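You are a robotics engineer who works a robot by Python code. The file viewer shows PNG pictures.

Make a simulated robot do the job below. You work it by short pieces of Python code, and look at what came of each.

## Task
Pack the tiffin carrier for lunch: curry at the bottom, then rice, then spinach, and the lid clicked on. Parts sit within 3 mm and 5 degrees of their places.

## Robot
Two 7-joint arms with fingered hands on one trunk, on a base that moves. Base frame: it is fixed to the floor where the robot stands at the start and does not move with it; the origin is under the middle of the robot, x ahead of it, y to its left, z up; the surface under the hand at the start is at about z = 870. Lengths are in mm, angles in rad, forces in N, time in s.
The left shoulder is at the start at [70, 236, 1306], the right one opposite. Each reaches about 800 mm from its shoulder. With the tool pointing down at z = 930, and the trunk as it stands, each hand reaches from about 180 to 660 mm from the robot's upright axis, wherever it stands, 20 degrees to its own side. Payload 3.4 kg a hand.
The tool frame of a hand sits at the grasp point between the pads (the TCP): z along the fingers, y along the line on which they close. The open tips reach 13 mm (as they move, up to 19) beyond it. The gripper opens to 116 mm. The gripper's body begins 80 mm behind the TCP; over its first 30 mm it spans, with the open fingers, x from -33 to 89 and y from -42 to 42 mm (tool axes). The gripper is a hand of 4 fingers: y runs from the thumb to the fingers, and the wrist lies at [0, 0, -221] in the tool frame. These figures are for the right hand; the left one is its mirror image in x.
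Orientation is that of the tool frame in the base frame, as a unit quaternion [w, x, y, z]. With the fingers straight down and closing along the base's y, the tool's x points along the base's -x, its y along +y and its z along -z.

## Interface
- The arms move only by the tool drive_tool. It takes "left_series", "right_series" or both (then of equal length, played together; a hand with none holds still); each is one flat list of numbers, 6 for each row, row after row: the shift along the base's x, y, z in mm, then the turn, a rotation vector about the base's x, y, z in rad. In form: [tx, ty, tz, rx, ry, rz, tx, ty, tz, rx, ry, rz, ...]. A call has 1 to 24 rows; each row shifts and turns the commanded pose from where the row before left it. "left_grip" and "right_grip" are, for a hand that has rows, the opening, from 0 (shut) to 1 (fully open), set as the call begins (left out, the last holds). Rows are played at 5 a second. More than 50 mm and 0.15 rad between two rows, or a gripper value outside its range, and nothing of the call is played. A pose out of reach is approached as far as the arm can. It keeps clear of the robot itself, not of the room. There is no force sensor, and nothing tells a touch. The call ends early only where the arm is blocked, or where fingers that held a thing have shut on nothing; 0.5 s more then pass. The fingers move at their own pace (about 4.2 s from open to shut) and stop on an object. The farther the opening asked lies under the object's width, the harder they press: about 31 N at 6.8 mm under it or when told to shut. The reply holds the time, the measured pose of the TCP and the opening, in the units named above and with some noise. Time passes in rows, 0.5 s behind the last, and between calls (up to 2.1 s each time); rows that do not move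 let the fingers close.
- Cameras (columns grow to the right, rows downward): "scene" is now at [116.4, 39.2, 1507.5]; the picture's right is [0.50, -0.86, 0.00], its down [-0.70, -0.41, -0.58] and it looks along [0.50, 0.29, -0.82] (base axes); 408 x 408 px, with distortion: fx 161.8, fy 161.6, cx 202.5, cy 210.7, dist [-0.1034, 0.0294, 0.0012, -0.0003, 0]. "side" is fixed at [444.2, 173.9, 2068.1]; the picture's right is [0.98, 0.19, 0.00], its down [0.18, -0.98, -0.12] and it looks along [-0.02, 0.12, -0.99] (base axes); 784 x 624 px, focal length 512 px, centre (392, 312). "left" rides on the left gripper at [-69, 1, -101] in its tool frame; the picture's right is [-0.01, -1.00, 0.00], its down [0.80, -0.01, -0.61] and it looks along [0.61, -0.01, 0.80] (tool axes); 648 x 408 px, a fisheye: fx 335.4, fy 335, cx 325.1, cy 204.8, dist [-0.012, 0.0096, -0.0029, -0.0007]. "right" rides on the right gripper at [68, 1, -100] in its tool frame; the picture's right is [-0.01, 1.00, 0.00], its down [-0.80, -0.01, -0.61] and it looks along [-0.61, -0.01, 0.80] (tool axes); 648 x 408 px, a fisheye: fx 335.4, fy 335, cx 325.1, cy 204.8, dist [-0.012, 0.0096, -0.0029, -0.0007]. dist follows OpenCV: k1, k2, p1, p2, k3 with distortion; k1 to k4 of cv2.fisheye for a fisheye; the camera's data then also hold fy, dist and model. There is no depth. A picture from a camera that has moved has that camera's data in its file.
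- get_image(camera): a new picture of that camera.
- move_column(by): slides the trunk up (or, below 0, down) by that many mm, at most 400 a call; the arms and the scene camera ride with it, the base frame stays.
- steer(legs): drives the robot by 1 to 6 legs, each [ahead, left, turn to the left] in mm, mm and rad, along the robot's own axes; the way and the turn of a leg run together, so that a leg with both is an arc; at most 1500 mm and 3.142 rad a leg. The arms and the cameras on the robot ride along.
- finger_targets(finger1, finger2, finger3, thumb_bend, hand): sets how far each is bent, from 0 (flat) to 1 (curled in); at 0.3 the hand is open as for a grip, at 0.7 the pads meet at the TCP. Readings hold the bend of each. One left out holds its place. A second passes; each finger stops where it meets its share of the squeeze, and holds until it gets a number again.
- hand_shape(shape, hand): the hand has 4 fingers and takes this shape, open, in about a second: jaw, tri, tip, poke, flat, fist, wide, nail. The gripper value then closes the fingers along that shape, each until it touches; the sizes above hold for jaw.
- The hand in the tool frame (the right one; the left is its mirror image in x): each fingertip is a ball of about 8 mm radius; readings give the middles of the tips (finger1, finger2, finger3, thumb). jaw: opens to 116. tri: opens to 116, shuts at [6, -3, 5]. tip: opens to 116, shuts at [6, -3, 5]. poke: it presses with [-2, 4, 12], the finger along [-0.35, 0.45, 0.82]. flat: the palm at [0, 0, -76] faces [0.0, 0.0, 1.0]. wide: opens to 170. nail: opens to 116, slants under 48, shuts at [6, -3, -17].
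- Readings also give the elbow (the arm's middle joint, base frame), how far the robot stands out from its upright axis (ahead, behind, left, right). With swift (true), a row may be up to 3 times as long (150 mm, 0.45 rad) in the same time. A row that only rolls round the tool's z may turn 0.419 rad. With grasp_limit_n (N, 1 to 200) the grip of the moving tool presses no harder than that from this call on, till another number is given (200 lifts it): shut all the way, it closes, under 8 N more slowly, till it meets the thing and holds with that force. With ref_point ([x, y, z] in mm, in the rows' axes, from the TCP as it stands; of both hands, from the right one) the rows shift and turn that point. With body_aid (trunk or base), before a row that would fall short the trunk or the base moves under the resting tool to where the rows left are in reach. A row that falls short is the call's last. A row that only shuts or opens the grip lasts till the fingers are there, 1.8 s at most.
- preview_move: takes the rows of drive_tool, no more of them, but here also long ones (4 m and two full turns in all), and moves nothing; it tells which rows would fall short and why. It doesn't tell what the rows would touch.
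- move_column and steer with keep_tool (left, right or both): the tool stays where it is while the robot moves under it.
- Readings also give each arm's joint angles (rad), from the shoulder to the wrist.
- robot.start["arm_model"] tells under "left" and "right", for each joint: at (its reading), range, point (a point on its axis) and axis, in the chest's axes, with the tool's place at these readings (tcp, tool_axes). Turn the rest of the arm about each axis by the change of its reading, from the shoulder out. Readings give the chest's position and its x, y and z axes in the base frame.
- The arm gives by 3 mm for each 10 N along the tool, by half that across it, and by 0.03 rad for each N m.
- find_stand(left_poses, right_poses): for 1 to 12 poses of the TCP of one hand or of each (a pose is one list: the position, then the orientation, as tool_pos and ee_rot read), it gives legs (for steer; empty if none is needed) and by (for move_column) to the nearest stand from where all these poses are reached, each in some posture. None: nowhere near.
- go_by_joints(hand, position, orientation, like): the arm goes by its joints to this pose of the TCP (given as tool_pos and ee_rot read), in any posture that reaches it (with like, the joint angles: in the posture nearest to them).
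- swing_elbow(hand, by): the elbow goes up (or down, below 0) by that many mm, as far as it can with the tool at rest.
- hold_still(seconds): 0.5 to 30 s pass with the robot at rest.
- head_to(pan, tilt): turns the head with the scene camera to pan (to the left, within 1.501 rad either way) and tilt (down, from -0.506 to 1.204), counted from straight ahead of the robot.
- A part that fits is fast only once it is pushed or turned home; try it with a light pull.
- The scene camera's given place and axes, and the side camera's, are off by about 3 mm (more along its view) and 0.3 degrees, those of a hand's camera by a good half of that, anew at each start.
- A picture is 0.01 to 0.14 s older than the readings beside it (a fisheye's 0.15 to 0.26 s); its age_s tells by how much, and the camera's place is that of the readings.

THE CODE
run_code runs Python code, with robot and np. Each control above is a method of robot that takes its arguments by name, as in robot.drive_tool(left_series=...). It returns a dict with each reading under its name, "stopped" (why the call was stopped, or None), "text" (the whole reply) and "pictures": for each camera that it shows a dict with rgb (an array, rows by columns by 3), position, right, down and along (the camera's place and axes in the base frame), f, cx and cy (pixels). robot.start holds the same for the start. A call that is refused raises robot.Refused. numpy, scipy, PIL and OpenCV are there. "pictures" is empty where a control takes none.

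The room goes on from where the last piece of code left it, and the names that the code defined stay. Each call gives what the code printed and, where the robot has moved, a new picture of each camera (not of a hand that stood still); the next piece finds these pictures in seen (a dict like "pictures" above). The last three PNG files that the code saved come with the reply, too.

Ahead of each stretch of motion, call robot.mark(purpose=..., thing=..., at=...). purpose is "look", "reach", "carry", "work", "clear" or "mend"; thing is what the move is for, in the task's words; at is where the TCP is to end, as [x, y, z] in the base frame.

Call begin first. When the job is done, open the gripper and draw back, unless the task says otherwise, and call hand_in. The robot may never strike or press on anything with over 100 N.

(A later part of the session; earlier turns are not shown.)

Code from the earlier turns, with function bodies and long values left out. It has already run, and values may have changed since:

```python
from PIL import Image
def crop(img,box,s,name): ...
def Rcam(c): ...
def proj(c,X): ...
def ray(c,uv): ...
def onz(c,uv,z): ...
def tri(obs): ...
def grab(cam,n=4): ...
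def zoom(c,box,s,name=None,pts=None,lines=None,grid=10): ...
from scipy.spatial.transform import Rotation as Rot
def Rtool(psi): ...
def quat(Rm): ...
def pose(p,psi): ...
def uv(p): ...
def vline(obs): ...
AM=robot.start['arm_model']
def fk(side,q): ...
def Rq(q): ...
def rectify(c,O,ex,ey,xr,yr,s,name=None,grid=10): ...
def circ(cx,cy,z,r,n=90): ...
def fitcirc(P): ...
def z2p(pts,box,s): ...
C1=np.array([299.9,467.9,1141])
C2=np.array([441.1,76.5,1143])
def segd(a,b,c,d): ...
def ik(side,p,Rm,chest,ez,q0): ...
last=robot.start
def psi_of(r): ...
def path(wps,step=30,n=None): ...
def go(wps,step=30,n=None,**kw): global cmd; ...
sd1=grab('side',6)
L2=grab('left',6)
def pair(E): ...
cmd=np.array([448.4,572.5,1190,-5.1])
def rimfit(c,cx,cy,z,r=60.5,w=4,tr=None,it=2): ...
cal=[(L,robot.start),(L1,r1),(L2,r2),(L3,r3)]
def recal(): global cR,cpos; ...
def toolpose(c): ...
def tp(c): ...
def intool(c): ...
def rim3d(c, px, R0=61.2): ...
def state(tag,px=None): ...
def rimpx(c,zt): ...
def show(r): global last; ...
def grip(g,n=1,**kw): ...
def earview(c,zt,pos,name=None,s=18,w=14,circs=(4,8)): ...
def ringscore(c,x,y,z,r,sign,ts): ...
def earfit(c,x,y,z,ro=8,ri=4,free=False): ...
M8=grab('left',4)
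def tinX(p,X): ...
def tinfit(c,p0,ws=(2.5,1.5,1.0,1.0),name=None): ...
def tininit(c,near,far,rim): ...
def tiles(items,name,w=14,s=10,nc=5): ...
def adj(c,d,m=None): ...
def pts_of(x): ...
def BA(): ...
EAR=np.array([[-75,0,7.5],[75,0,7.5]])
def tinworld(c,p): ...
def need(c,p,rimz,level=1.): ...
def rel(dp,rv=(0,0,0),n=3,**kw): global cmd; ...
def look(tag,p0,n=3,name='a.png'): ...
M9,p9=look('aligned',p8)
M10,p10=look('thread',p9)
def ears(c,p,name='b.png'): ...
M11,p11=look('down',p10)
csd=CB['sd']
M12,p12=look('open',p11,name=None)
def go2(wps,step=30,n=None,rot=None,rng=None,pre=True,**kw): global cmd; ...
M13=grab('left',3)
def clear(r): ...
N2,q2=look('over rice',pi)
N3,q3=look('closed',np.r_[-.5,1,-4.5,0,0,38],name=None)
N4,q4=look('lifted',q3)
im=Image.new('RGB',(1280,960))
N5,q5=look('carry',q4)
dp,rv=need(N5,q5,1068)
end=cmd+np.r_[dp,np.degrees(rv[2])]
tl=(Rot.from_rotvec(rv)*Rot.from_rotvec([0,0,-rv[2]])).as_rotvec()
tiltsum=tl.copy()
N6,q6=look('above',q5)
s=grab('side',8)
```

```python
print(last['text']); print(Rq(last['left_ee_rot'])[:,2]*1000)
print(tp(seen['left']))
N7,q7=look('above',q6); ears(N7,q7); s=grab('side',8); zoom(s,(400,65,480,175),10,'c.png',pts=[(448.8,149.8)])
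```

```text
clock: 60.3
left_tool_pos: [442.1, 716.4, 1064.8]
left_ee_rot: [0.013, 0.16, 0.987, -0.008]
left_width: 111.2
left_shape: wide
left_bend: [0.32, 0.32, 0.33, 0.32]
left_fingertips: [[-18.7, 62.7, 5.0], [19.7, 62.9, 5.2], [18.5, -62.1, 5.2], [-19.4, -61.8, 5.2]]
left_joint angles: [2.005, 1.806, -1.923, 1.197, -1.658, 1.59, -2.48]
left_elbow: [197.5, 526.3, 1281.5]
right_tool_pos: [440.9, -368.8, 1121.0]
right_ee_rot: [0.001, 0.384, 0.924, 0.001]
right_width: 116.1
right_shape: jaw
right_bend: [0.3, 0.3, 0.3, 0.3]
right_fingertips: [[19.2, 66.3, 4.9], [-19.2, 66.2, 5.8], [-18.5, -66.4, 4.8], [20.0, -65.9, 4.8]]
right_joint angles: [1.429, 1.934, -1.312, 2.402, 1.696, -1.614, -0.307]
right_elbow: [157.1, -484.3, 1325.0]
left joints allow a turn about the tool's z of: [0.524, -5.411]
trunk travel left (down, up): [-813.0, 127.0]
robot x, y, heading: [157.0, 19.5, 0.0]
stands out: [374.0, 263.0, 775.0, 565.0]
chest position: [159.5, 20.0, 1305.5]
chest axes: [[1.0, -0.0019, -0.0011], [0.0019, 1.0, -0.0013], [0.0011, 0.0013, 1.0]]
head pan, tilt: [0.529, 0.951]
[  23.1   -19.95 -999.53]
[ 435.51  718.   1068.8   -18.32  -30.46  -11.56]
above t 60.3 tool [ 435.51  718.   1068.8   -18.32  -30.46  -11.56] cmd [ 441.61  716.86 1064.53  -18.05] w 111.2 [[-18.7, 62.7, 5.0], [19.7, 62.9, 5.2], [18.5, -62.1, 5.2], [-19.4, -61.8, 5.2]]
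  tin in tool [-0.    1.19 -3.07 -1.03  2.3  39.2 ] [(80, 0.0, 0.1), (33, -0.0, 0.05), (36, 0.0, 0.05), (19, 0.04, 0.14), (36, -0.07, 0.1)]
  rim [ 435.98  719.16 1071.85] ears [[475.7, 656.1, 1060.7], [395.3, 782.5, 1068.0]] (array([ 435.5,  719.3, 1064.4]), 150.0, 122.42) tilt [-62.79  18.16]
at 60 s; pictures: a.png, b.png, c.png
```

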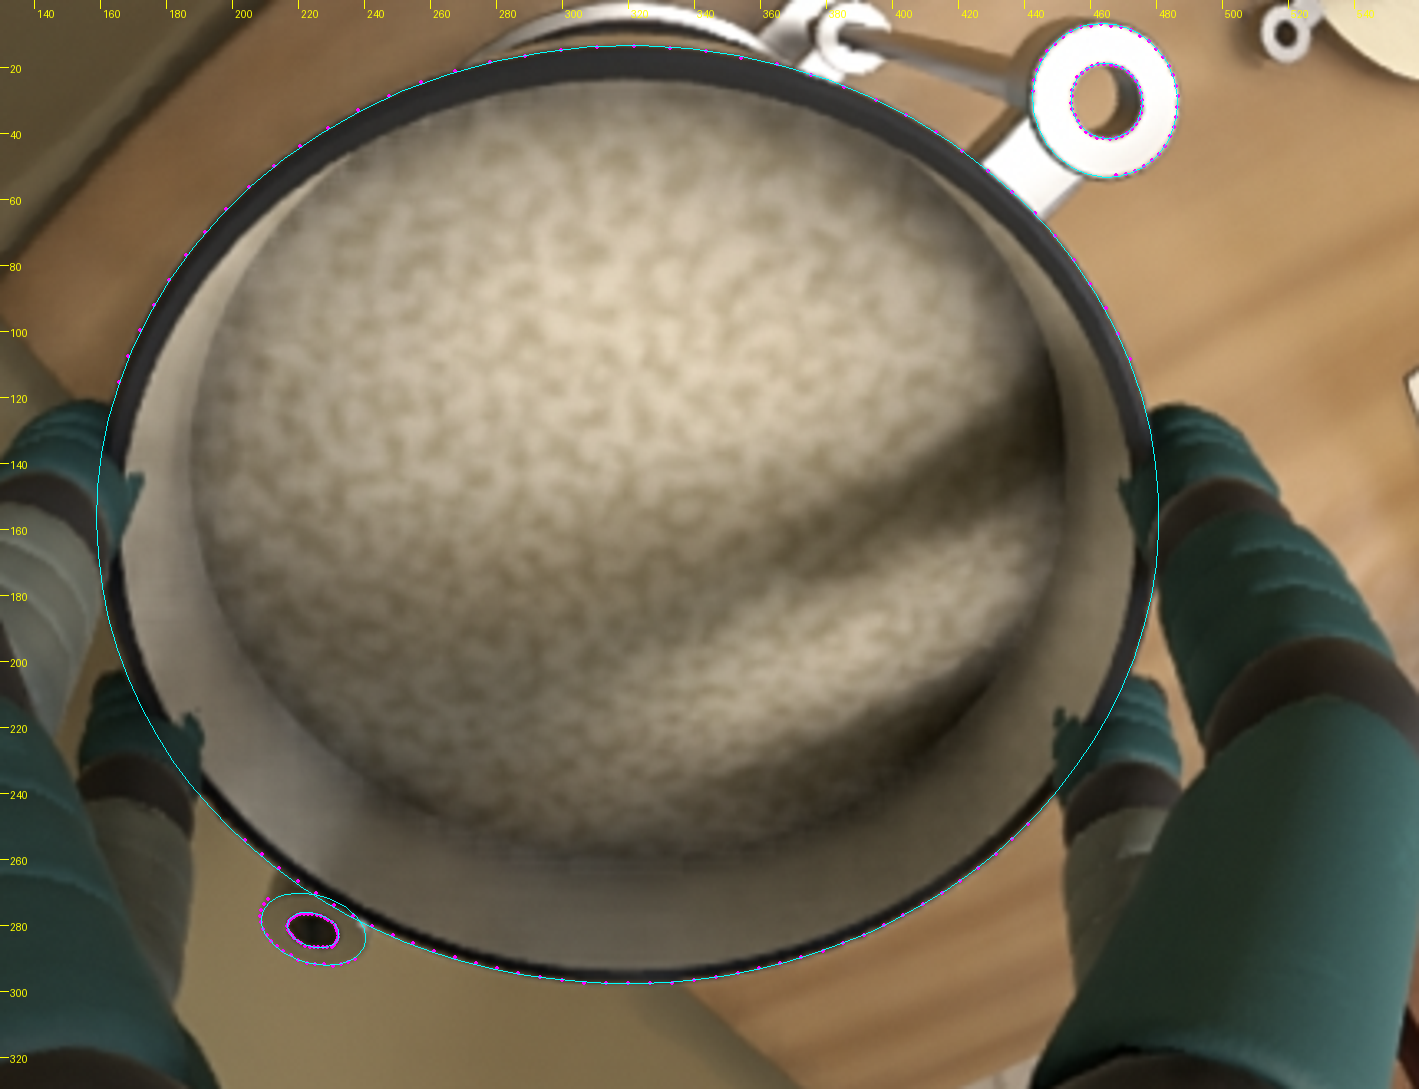

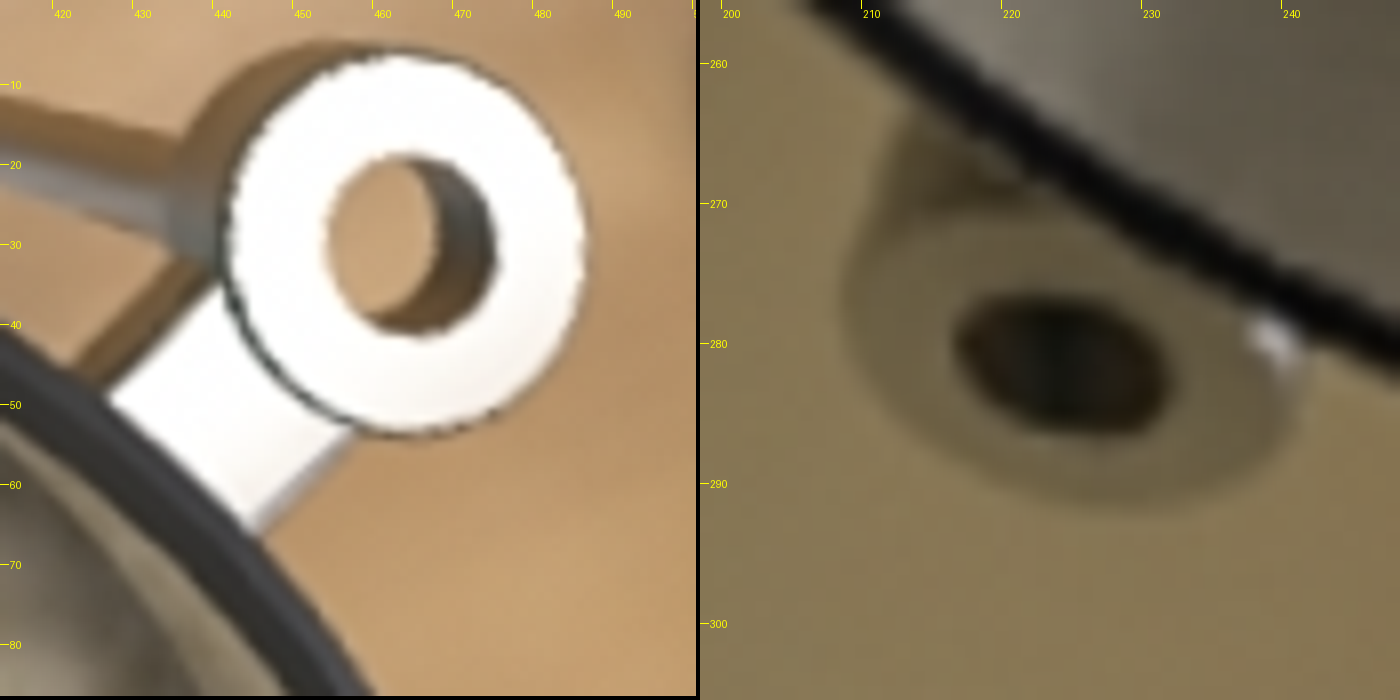

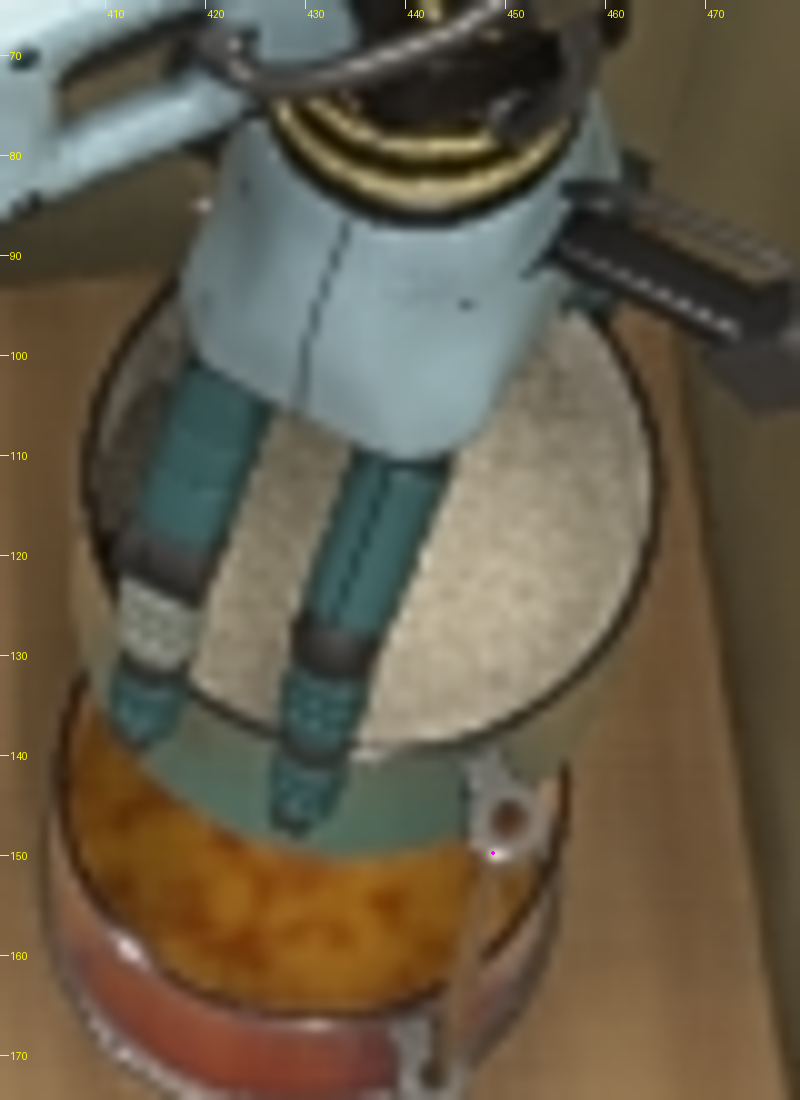

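```python
def toolpose(c):
    Rt=Rot.from_matrix(Rcam(c)).as_matrix().T@cR; return c['position']-Rt@cpos,Rt
cal.append((N7,last))
for n,c,p in [('M10',M10,p10),('M11',M11,p11),('M12',M12,p12),('N2',N2,q2),('N3',N3,q3),('N7',N7,q7)]:
    o,Rm=tinworld(c,p); E=EAR@Rm.T+o; print(n,tp(c),'rim',o,E.round(1).tolist(),pair(E)[2],Rm[:2,2]*1000)
print('B in M10',onz(M10,(434.3,0.2),1041.5),'M9',onz(M9,(422.5,-2.3),1041.5),'M8',onz(M8,(447.6,31.4),1041.5),'M13',onz(M13,[(415.7,-1.7),(255.5,247.8)],1041.5))
o,Rm=tinworld(N7,q7); E=EAR@Rm.T+o
zoom(N7,(365,0,495,60),11,'a.png',grid=5,lines=[proj(N7,[(E[0,0],E[0,1],z) for z in np.linspace(E[0,2],920,20)])],pts=proj(N7,[(E[0,0],E[0,1],1041.5)]))
print('side rod-ear',onz(csd,(448.8,149.8),1040.8)[0]-onz(csd,(450.5,146.2),E[0,2]-.7)[0])
tiles([(N7,(126,91)),(N7,(556,115)),(N7,(608,88)),(N7,(519,10)),(N7,(390,342))],'c.png')
```

```text
M10 [ 437.73  716.7  1050.57  -28.2     3.4    28.17] rim [ 438.73  718.43 1051.11] [[479.1, 655.2, 1043.3], [398.2, 781.6, 1043.9]] 122.61 [-8.85 -0.76]
M11 [439.17 717.07 929.02 -28.37   7.8   34.08] rim [440.17 718.81 929.9 ] [[480.5, 655.6, 921.9], [399.9, 782.1, 922.9]] 122.51 [0.22 7.89]
M12 [438.17 718.36 924.59 -28.45   5.38  26.22] rim [439.18 719.59 928.06] [[479.3, 656.3, 920.1], [399.0, 783.0, 921.1]] 122.37 [-3.66  5.54]
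N2 [578.57 220.01 961.88 -54.48   3.86   1.97] rim [578.74 219.3  923.1 ] [[575.6, 144.4, 915.2], [582.0, 294.3, 916.0]] 87.53 [7.62 5.47]
N3 [576.22 218.28 919.1  -54.26   4.45  -0.84] rim [577.42 218.71 922.82] [[573.9, 143.9, 914.7], [581.0, 293.7, 915.9]] 87.27 [4.99 7.44]
N7 [ 441.15  717.06 1065.01  -18.29   25.29  -20.54] rim [ 441.45  718.25 1068.06] [[481.7, 655.1, 1059.7], [401.1, 781.6, 1061.4]] 122.52 [-7.09  9.17]
B in M10 [[ 480.06  655.36 1041.5 ]] M9 [[ 480.88  654.97 1041.5 ]] M8 [[ 478.42  654.1  1041.5 ]] M13 [[ 479.21  656.44 1041.5 ]
 [ 397.89  783.95 1041.5 ]]
side rod-ear [ -1.51   0.22 -18.2 ]
at 60 s; pictures: a.png, c.png
```

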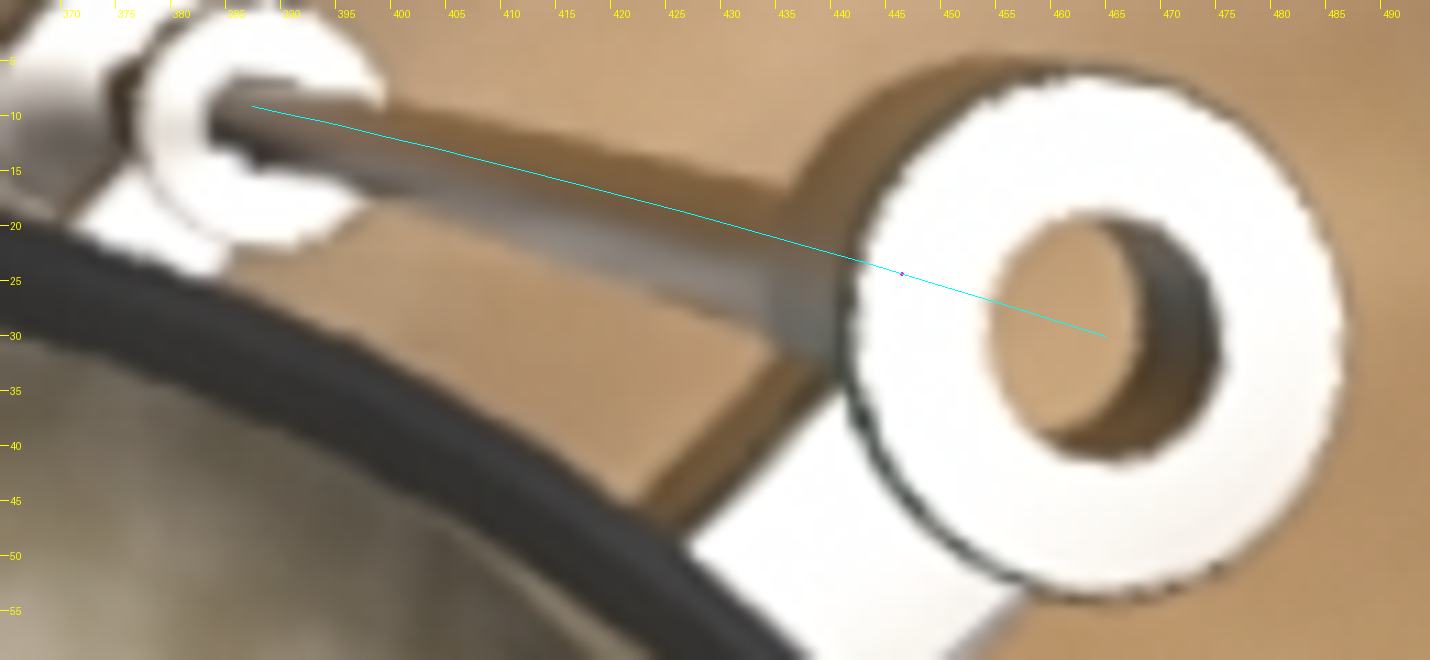

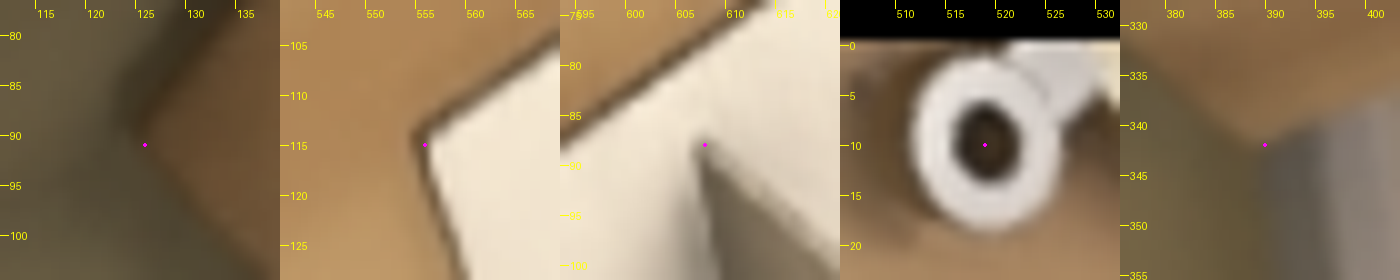

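```python
def rows(rs,**kw):
    global cmd
    rs=np.array(rs,float); r=robot.drive_tool(left_series=rs.ravel().tolist(),**kw); t=rs.sum(0); cmd=cmd+np.r_[t[:3],np.degrees(t[5])]; show(r); return r
rows([[-1.0,.2,-3,-.003,-.007,0],[-.4,.1,-5,-.001,-.003,0],[0,0,-5,0,0,0],[0,0,-4,0,0,0],[0,0,-2.5,0,0,0]]); tiltsum+=[-.004,-.01,0]
N8,q8=look('thread',q7); ears(N8,q8)
```

```text
thread t 62.0 tool [ 439.04  717.7  1045.45  -18.28   34.91  -23.86] cmd [ 440.21  717.16 1045.03  -18.05] w 111.2 [[-18.7, 62.7, 5.0], [19.7, 62.9, 5.2], [18.5, -62.1, 5.2], [-17.9, -62.0, 4.6]]
  tin in tool [ 0.03  1.21 -2.92 -1.08  2.4  39.25] [(80, 0.0, 0.1), (33, -0.05, 0.05), (36, 0.05, 0.05), (19, 0.07, 0.11), (36, -0.2, 0.22)]
  rim [ 439.29  718.92 1048.35] ears [[479.6, 655.7, 1040.4], [399.0, 782.2, 1041.3]] (array([ 439.3,  719. , 1040.9]), 150.0, 122.49) tilt [1.12 7.17]
at 62 s; pictures: scene, left, side, a.png, b.png
```

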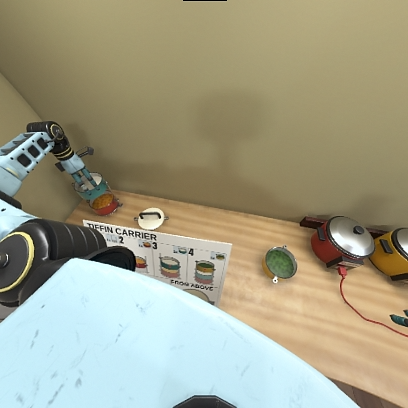

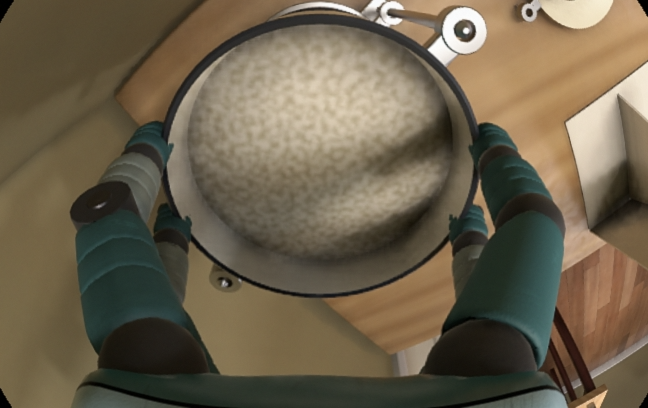

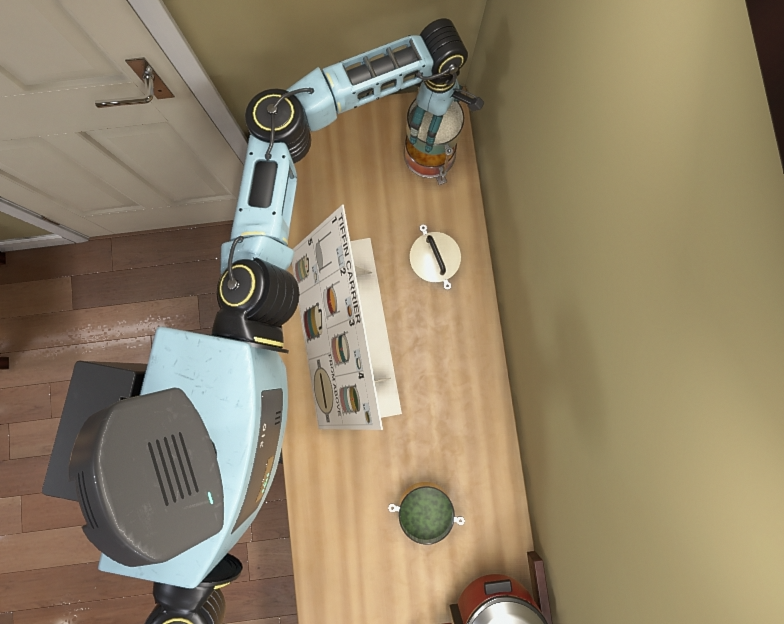

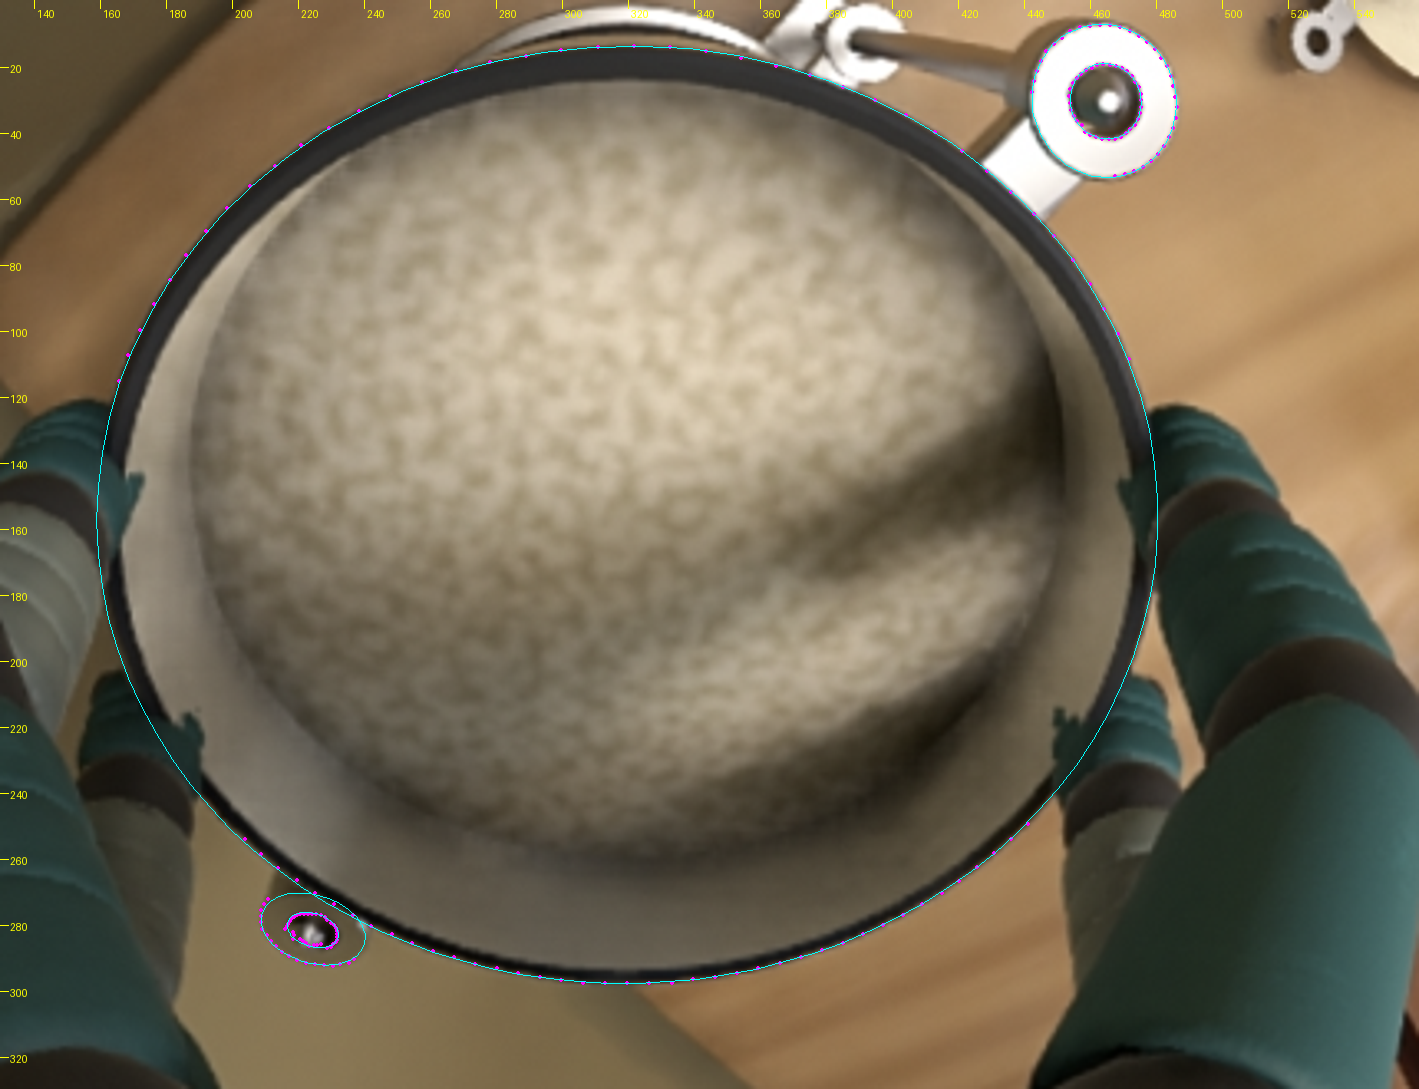

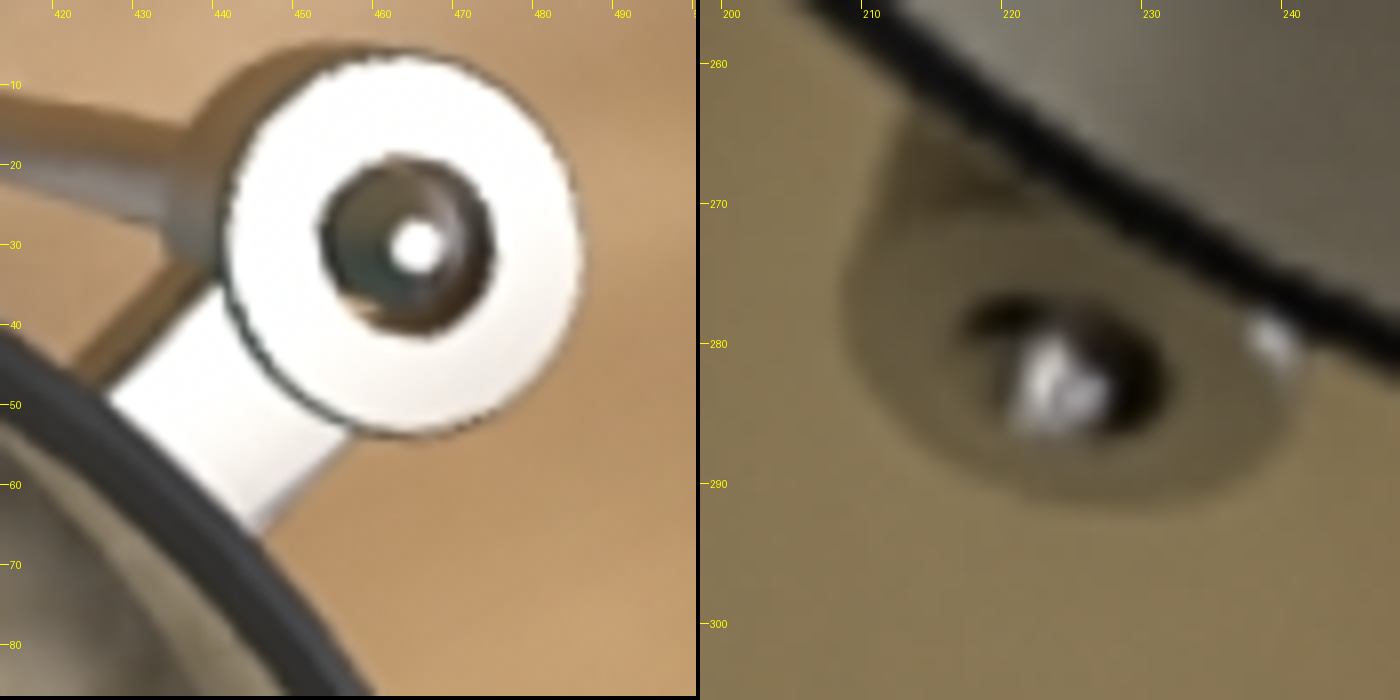

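```python
rel((0,0.4,-70.5),n=7); print(clear(last),last['left_elbow'],last['left_joint angles'])
N9,q9=look('down',q8); ears(N9,q9)
```

```text
card: upper 171 fore 166 [208.9, 526.8, 1280.7] [1.902, 1.751, -2.192, 1.121, -1.452, 1.265, -2.522]
down t 64.0 tool [438.72 716.87 975.44 -18.34  35.45 -22.8 ] cmd [440.21 717.56 974.53 -18.05] w 111.2 [[-18.7, 62.7, 5.0], [19.7, 62.9, 5.2], [18.5, -62.1, 5.2], [-17.9, -62.0, 4.6]]
  tin in tool [ 0.12  1.22 -2.54 -0.97  2.55 39.42] [(80, 0.0, 0.1), (29, -0.05, 0.05), (34, 0.05, 0.05), (19, 0.17, 0.22), (32, -0.11, 0.34)]
  rim [438.9  718.13 977.96] ears [[478.9, 654.8, 969.9], [398.9, 781.6, 971.0]] (array([438.9, 718.2, 970.5]), 150.0, 122.26) tilt [-1.38  7.32]
at 64 s; pictures: scene, left, side, a.png, b.png
```

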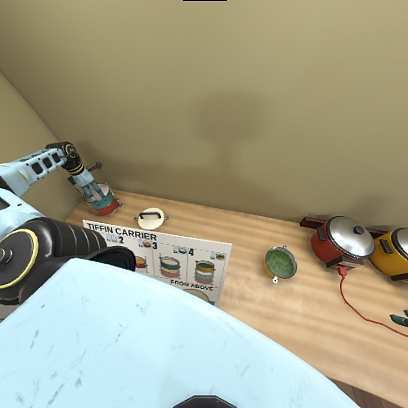

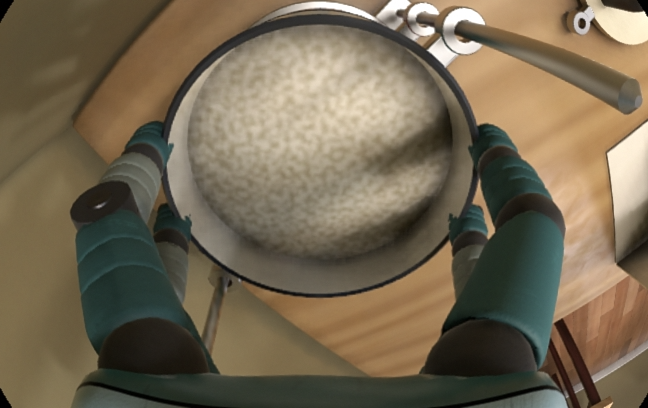

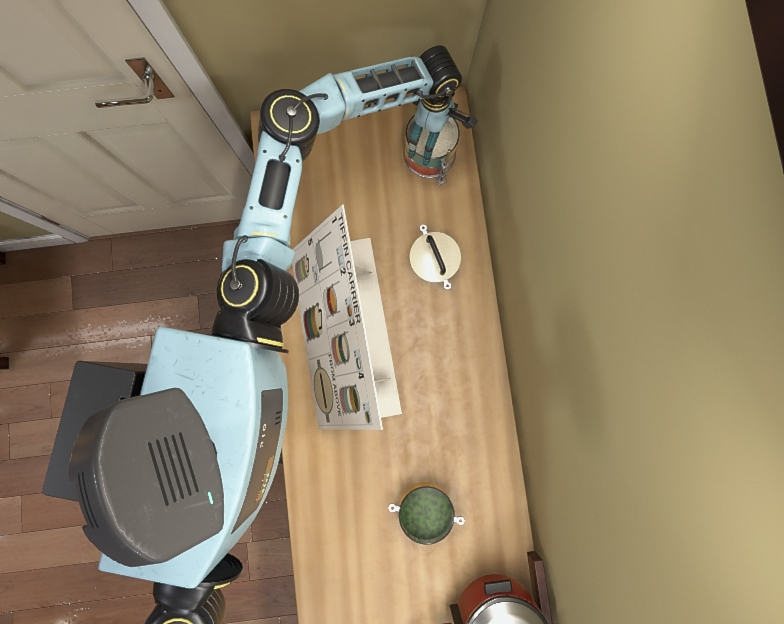

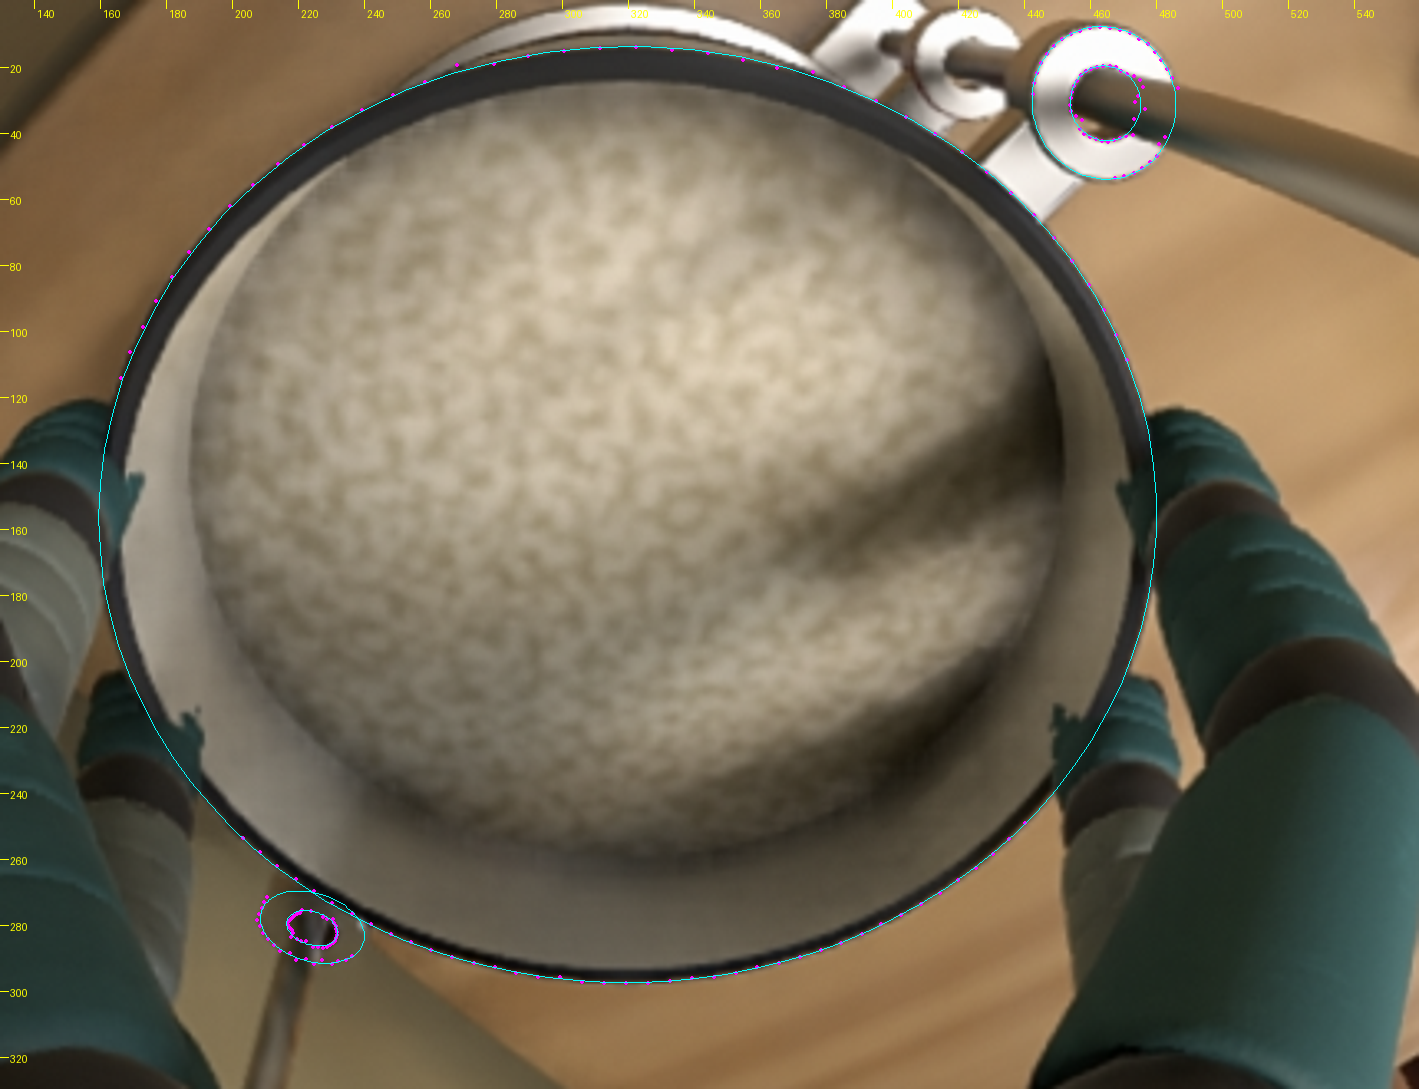

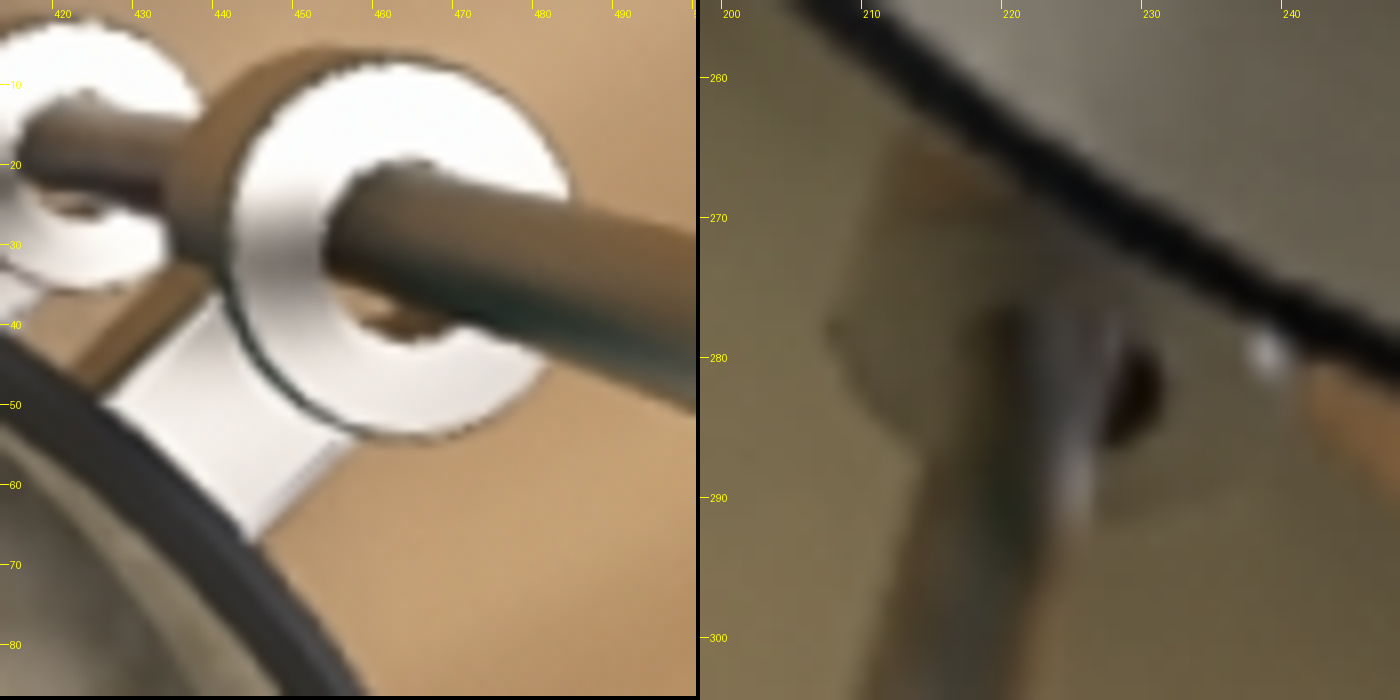

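```python
o,Rm=tinworld(N9,q9); E=EAR@Rm.T+o
for z in (915,918,921,924): print(z,onz(N9,(423.5,18.9),z)[0]-E[0], fitcirc(onz(N9,[(407,18),(423,2.3),(424,35.8),(438.7,12),(411,30),(411.5,6.7)],z)))
# tin height from the earlier picture of the curry on the table (outer wall silhouette)
f,_=rim3d(L2,[(224.5,219),(260,190.5),(305.5,227),(270,253.3)],60.1); print('rim',f)
bot=z2p([(330,95),(400,78),(460,74),(540,82),(620,108),(760,210),(810,290),(215,185)],(215,165),9)
for h in (46,48,50,52): P_=onz(L2,bot,f[2]-h); print(h,np.hypot(P_[:,0]-f[0],P_[:,1]-f[1]))
print('rod tip',[onz(N9,(631,97),z)[0] for z in (1040,1043,1046)])
```

```text
915 [ -0.4   -1.6  -54.94] [478.37 652.99   8.58   0.07]
918 [ -0.01  -0.79 -51.94] [478.76 653.81   8.42   0.07]
921 [  0.37   0.03 -48.94] [479.15 654.63   8.26   0.07]
924 [  0.76   0.85 -45.94] [479.54 655.45   8.11   0.07]
rim [210.04 679.89 927.95   0.42  86.  ]
46 [59.35 59.39 59.44 59.54 59.27 58.86 59.   57.27]
48 [58.35 58.22 58.18 58.24 57.99 57.94 58.47 56.87]
50 [57.37 57.06 56.93 56.93 56.72 57.05 57.97 56.5 ]
52 [56.4  55.91 55.67 55.62 55.45 56.18 57.5  56.17]
rod tip [array([ 478.23,  651.71, 1040.  ]), array([ 479.87,  655.25, 1043.  ]), array([ 481.51,  658.78, 1046.  ])]
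at 64 s; pictures: none, as the robot has not moved
```

```python
rows([[0.3,0.3,-3,0,0,0]]); N10,q10=look('seat',q9,name=None)
```

```text
seat t 64.9 tool [438.95 717.24 974.22 -18.33  34.84 -26.  ] cmd [440.51 717.86 971.53 -18.05] w 111.2 [[-18.7, 62.7, 5.0], [19.7, 62.9, 5.2], [18.5, -62.1, 5.2], [-17.9, -62.0, 4.6]]
  tin in tool [ 0.19  1.2  -2.85 -1.17  2.44 39.38] [(80, -0.0, 0.1), (29, -0.05, 0.09), (36, 0.05, 0.1), (19, 0.12, 0.16), (36, -0.12, 0.23)]
  rim [439.05 718.51 977.04] ears [[479.1, 655.2, 969.1], [399.0, 782.0, 969.9]] (array([439.1, 718.6, 969.5]), 150.0, 122.31) tilt [0.79 6.72]
at 65 s; pictures: scene, side
```

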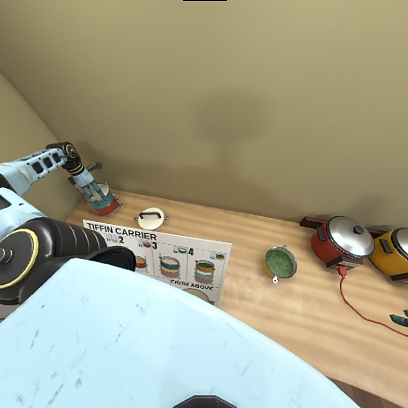

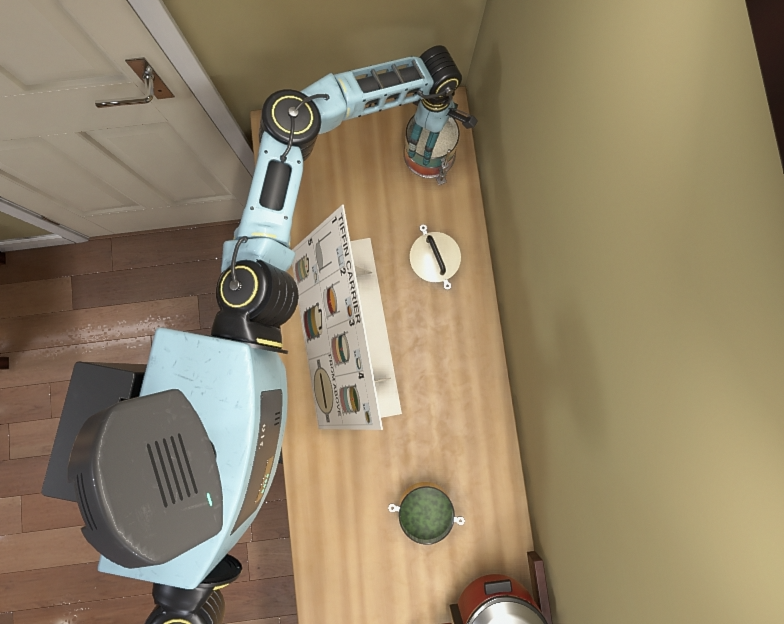

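```python
def simrows(r,rws):
    q=np.array(r['left_joint angles']); ch=np.array(r['chest position']); rg=np.array(AM['left']['range']); pts,Rg=fk('left',q); pg=pts[7].copy(); out=[]
    for row in rws:
        pg=pg+row[:3]; Rg=Rot.from_rotvec(row[3:]).as_matrix()@Rg
        for it in range(6):
            def er(q): p,Rm=fk('left',q); return np.r_[(pg-p[7])/300,Rot.from_matrix(Rg@Rm.T).as_rotvec()]
            e0=er(q); J=np.array([(e0-er(q+1e-4*np.eye(7)[i]))/1e-4 for i in range(7)]).T
            q=np.clip(q+.7*J.T@np.linalg.solve(J@J.T+1e-4*np.eye(6),e0),rg[:,0]+.02,rg[:,1]-.02)
        p,_=fk('left',q); p=p+ch; out.append(np.r_[q,p[3,2],segd(p[1],p[3],C1,C2),segd(p[3],p[5],C1,C2)])
    return np.array(out)
sc_,_,sa=pair(onz(csd,[(392,507.6),(460,520.3)],914.4)); print(sc_,_,sa)
robot.mark(purpose='clear',thing='rice tin',at=[440,718,1075])
grip(0.82); N11,q11=look('open',q10,name=None)
go2([cmd+[0,0,102,0]],n=5,rot=-tiltsum,rng=(1,5)); N12=grab('left',3); print(tp(N12),cmd)
wp=[(495,520,1084,-40),(575,240,1084,-75),(592,40,1075,-118),(sc_[0]+3,sc_[1]+8,1015,sa+39-180),(sc_[0]+2,sc_[1]+1,965,sa+38-180)]
rws=path([cmd]+wp,n=24); print(np.linalg.norm(rws[:,:3],axis=1).max(),np.abs(rws[:,5]).max())
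print(simrows(last,rws)[1::2]); print(robot.preview_move(left_series=rws.ravel().tolist())['text'])
```

```text
[ 576.9 -108.3  914.4] 149.4 0.45
open t 66.8 tool [438.9  717.35 972.06 -18.34  35.28 -22.05] cmd [440.51 717.86 971.53 -18.05] w 140.2 [[-19.1, 78.0, -2.2], [19.2, 77.0, -3.3], [18.4, -78.1, -2.3], [-18.3, -78.3, -3.6]]
  tin in tool [ 0.2   1.37 -5.22 -1.    2.46 39.38] [(79, -0.0, 0.1), (30, -0.06, 0.06), (35, 0.06, 0.09), (19, 0.03, 0.13), (36, -0.05, 0.29)]
  rim [438.96 718.83 977.26] ears [[479.0, 655.5, 969.2], [398.9, 782.3, 970.3]] (array([439. , 718.9, 969.8]), 150.0, 122.3) tilt [0.08 8.08]
elbow [199.5, 530.7, 1288.2] [1.888, 1.798, -1.826, 1.216, -1.66, 1.595, -2.459] [157.1, 18.3, 1306.3]
[ 439.29  716.56 1071.72  -18.25    0.38    5.58] [ 440.51  717.86 1073.53  -18.05]
48.90003584755958 0.14741701301796992
[[   1.89    1.85   -1.81    1.39   -1.67    1.62   -2.39 1285.81  185.56
   183.37]
 [   1.89    1.89   -1.81    1.73   -1.66    1.65   -2.26 1282.53  188.58
   170.6 ]
 [   1.88    1.83   -1.83    1.96   -1.63    1.64   -2.14 1286.71  184.31
   161.11]
 [   1.88    1.66   -1.87    2.1    -1.59    1.59   -2.01 1299.93  176.06
   163.87]
 [   1.86    1.41   -1.88    2.13   -1.55    1.52   -1.91 1319.61  177.15
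   180.95]
 [   1.83    1.13   -1.87    2.1    -1.51    1.46   -1.87 1336.58  184.16
   206.5 ]
 [   1.8     0.87   -1.83    2.02   -1.48    1.43   -1.93 1345.94  185.88
   225.94]
 [   1.77    0.62   -1.8     1.9    -1.46    1.41   -2.1  1347.59  185.08
   214.73]
 [   1.73    0.37   -1.77    1.74   -1.45    1.4    -2.28 1343.18  182.82
   205.64]
 [   1.66    0.06   -1.76    1.48   -1.47    1.39   -2.48 1326.42  175.46
   185.7 ]
 [   1.55   -0.16   -1.81    1.24   -1.51    1.34   -2.64 1295.86  157.34
   150.14]
 [   1.47   -0.2    -1.86    1.16   -1.55    1.28   -2.67 1273.61  140.73
   124.44]]
every row is in reach
left fingertips at the last pose, as now bent (base frame): [[611.0, -181.0, 968.0], [640.0, -157.0, 968.0], [544.0, -35.0, 966.0], [515.0, -58.0, 967.0]]
at 68 s; pictures: scene, left, side
```

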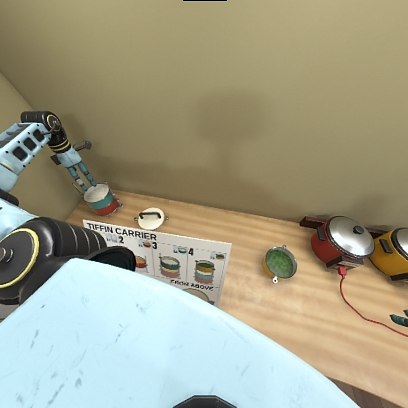

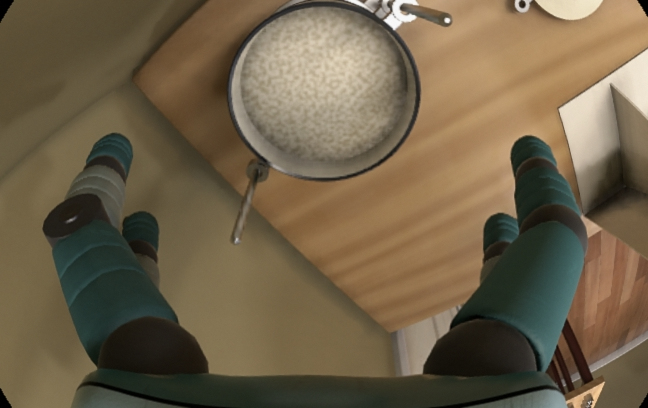

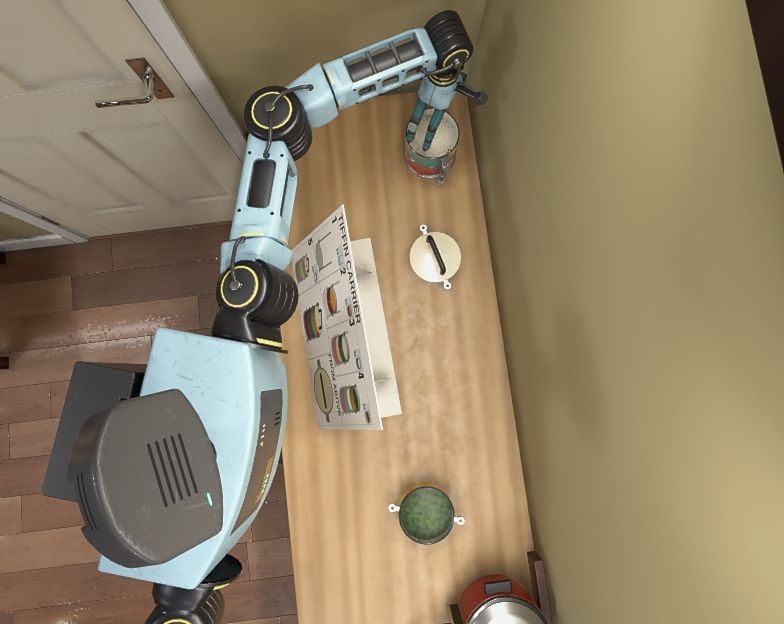

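```python
robot.mark(purpose='reach',thing='spinach tin',at=[577,-108,917])
go2(wp[:3],step=42); print(clear(last))
if last['left_elbow'][2]>1300:
    go2(wp[3:],step=32); print(clear(last))
    T1,s1=look('over spinach',(-.5,0,41,0,0,38))
```

```text
elbow [489.8, 323.7, 1347.6] [1.745, 0.363, -1.789, 1.728, -1.438, 1.393, -2.292] [159.1, 16.0, 1305.7]
card: upper 184 fore 207
elbow [489.6, 174.5, 1276.3] [1.482, -0.194, -1.869, 1.166, -1.548, 1.276, -2.67] [159.3, 16.3, 1306.5]
card: upper 143 fore 128
over spinach t 76.5 tool [ 576.91 -107.53  965.06 -141.6     3.54    1.12] cmd [ 578.9  -107.3   965.   -141.55] w 140.1 [[-19.1, 78.0, -2.2], [19.2, 77.0, -3.3], [18.4, -78.1, -2.3], [-18.3, -78.3, -3.6]]
  tin in tool [-1.91  1.57 44.75 -0.09  0.03 38.14] [(74, 0.05, 0.1), (17, -0.0, 0.05), (30, 0.05, 0.05), (19, 0.07, 0.11), (35, -0.06, 0.16)]
  rim [ 576.54 -109.9   920.3 ] ears [[501.6, -110.2, 912.4], [651.6, -109.6, 913.2]] (array([ 576.6, -109.9,  912.8]), 150.0, 0.26) tilt [4.9  0.24]
at 76 s; pictures: scene, left, side, a.png
```

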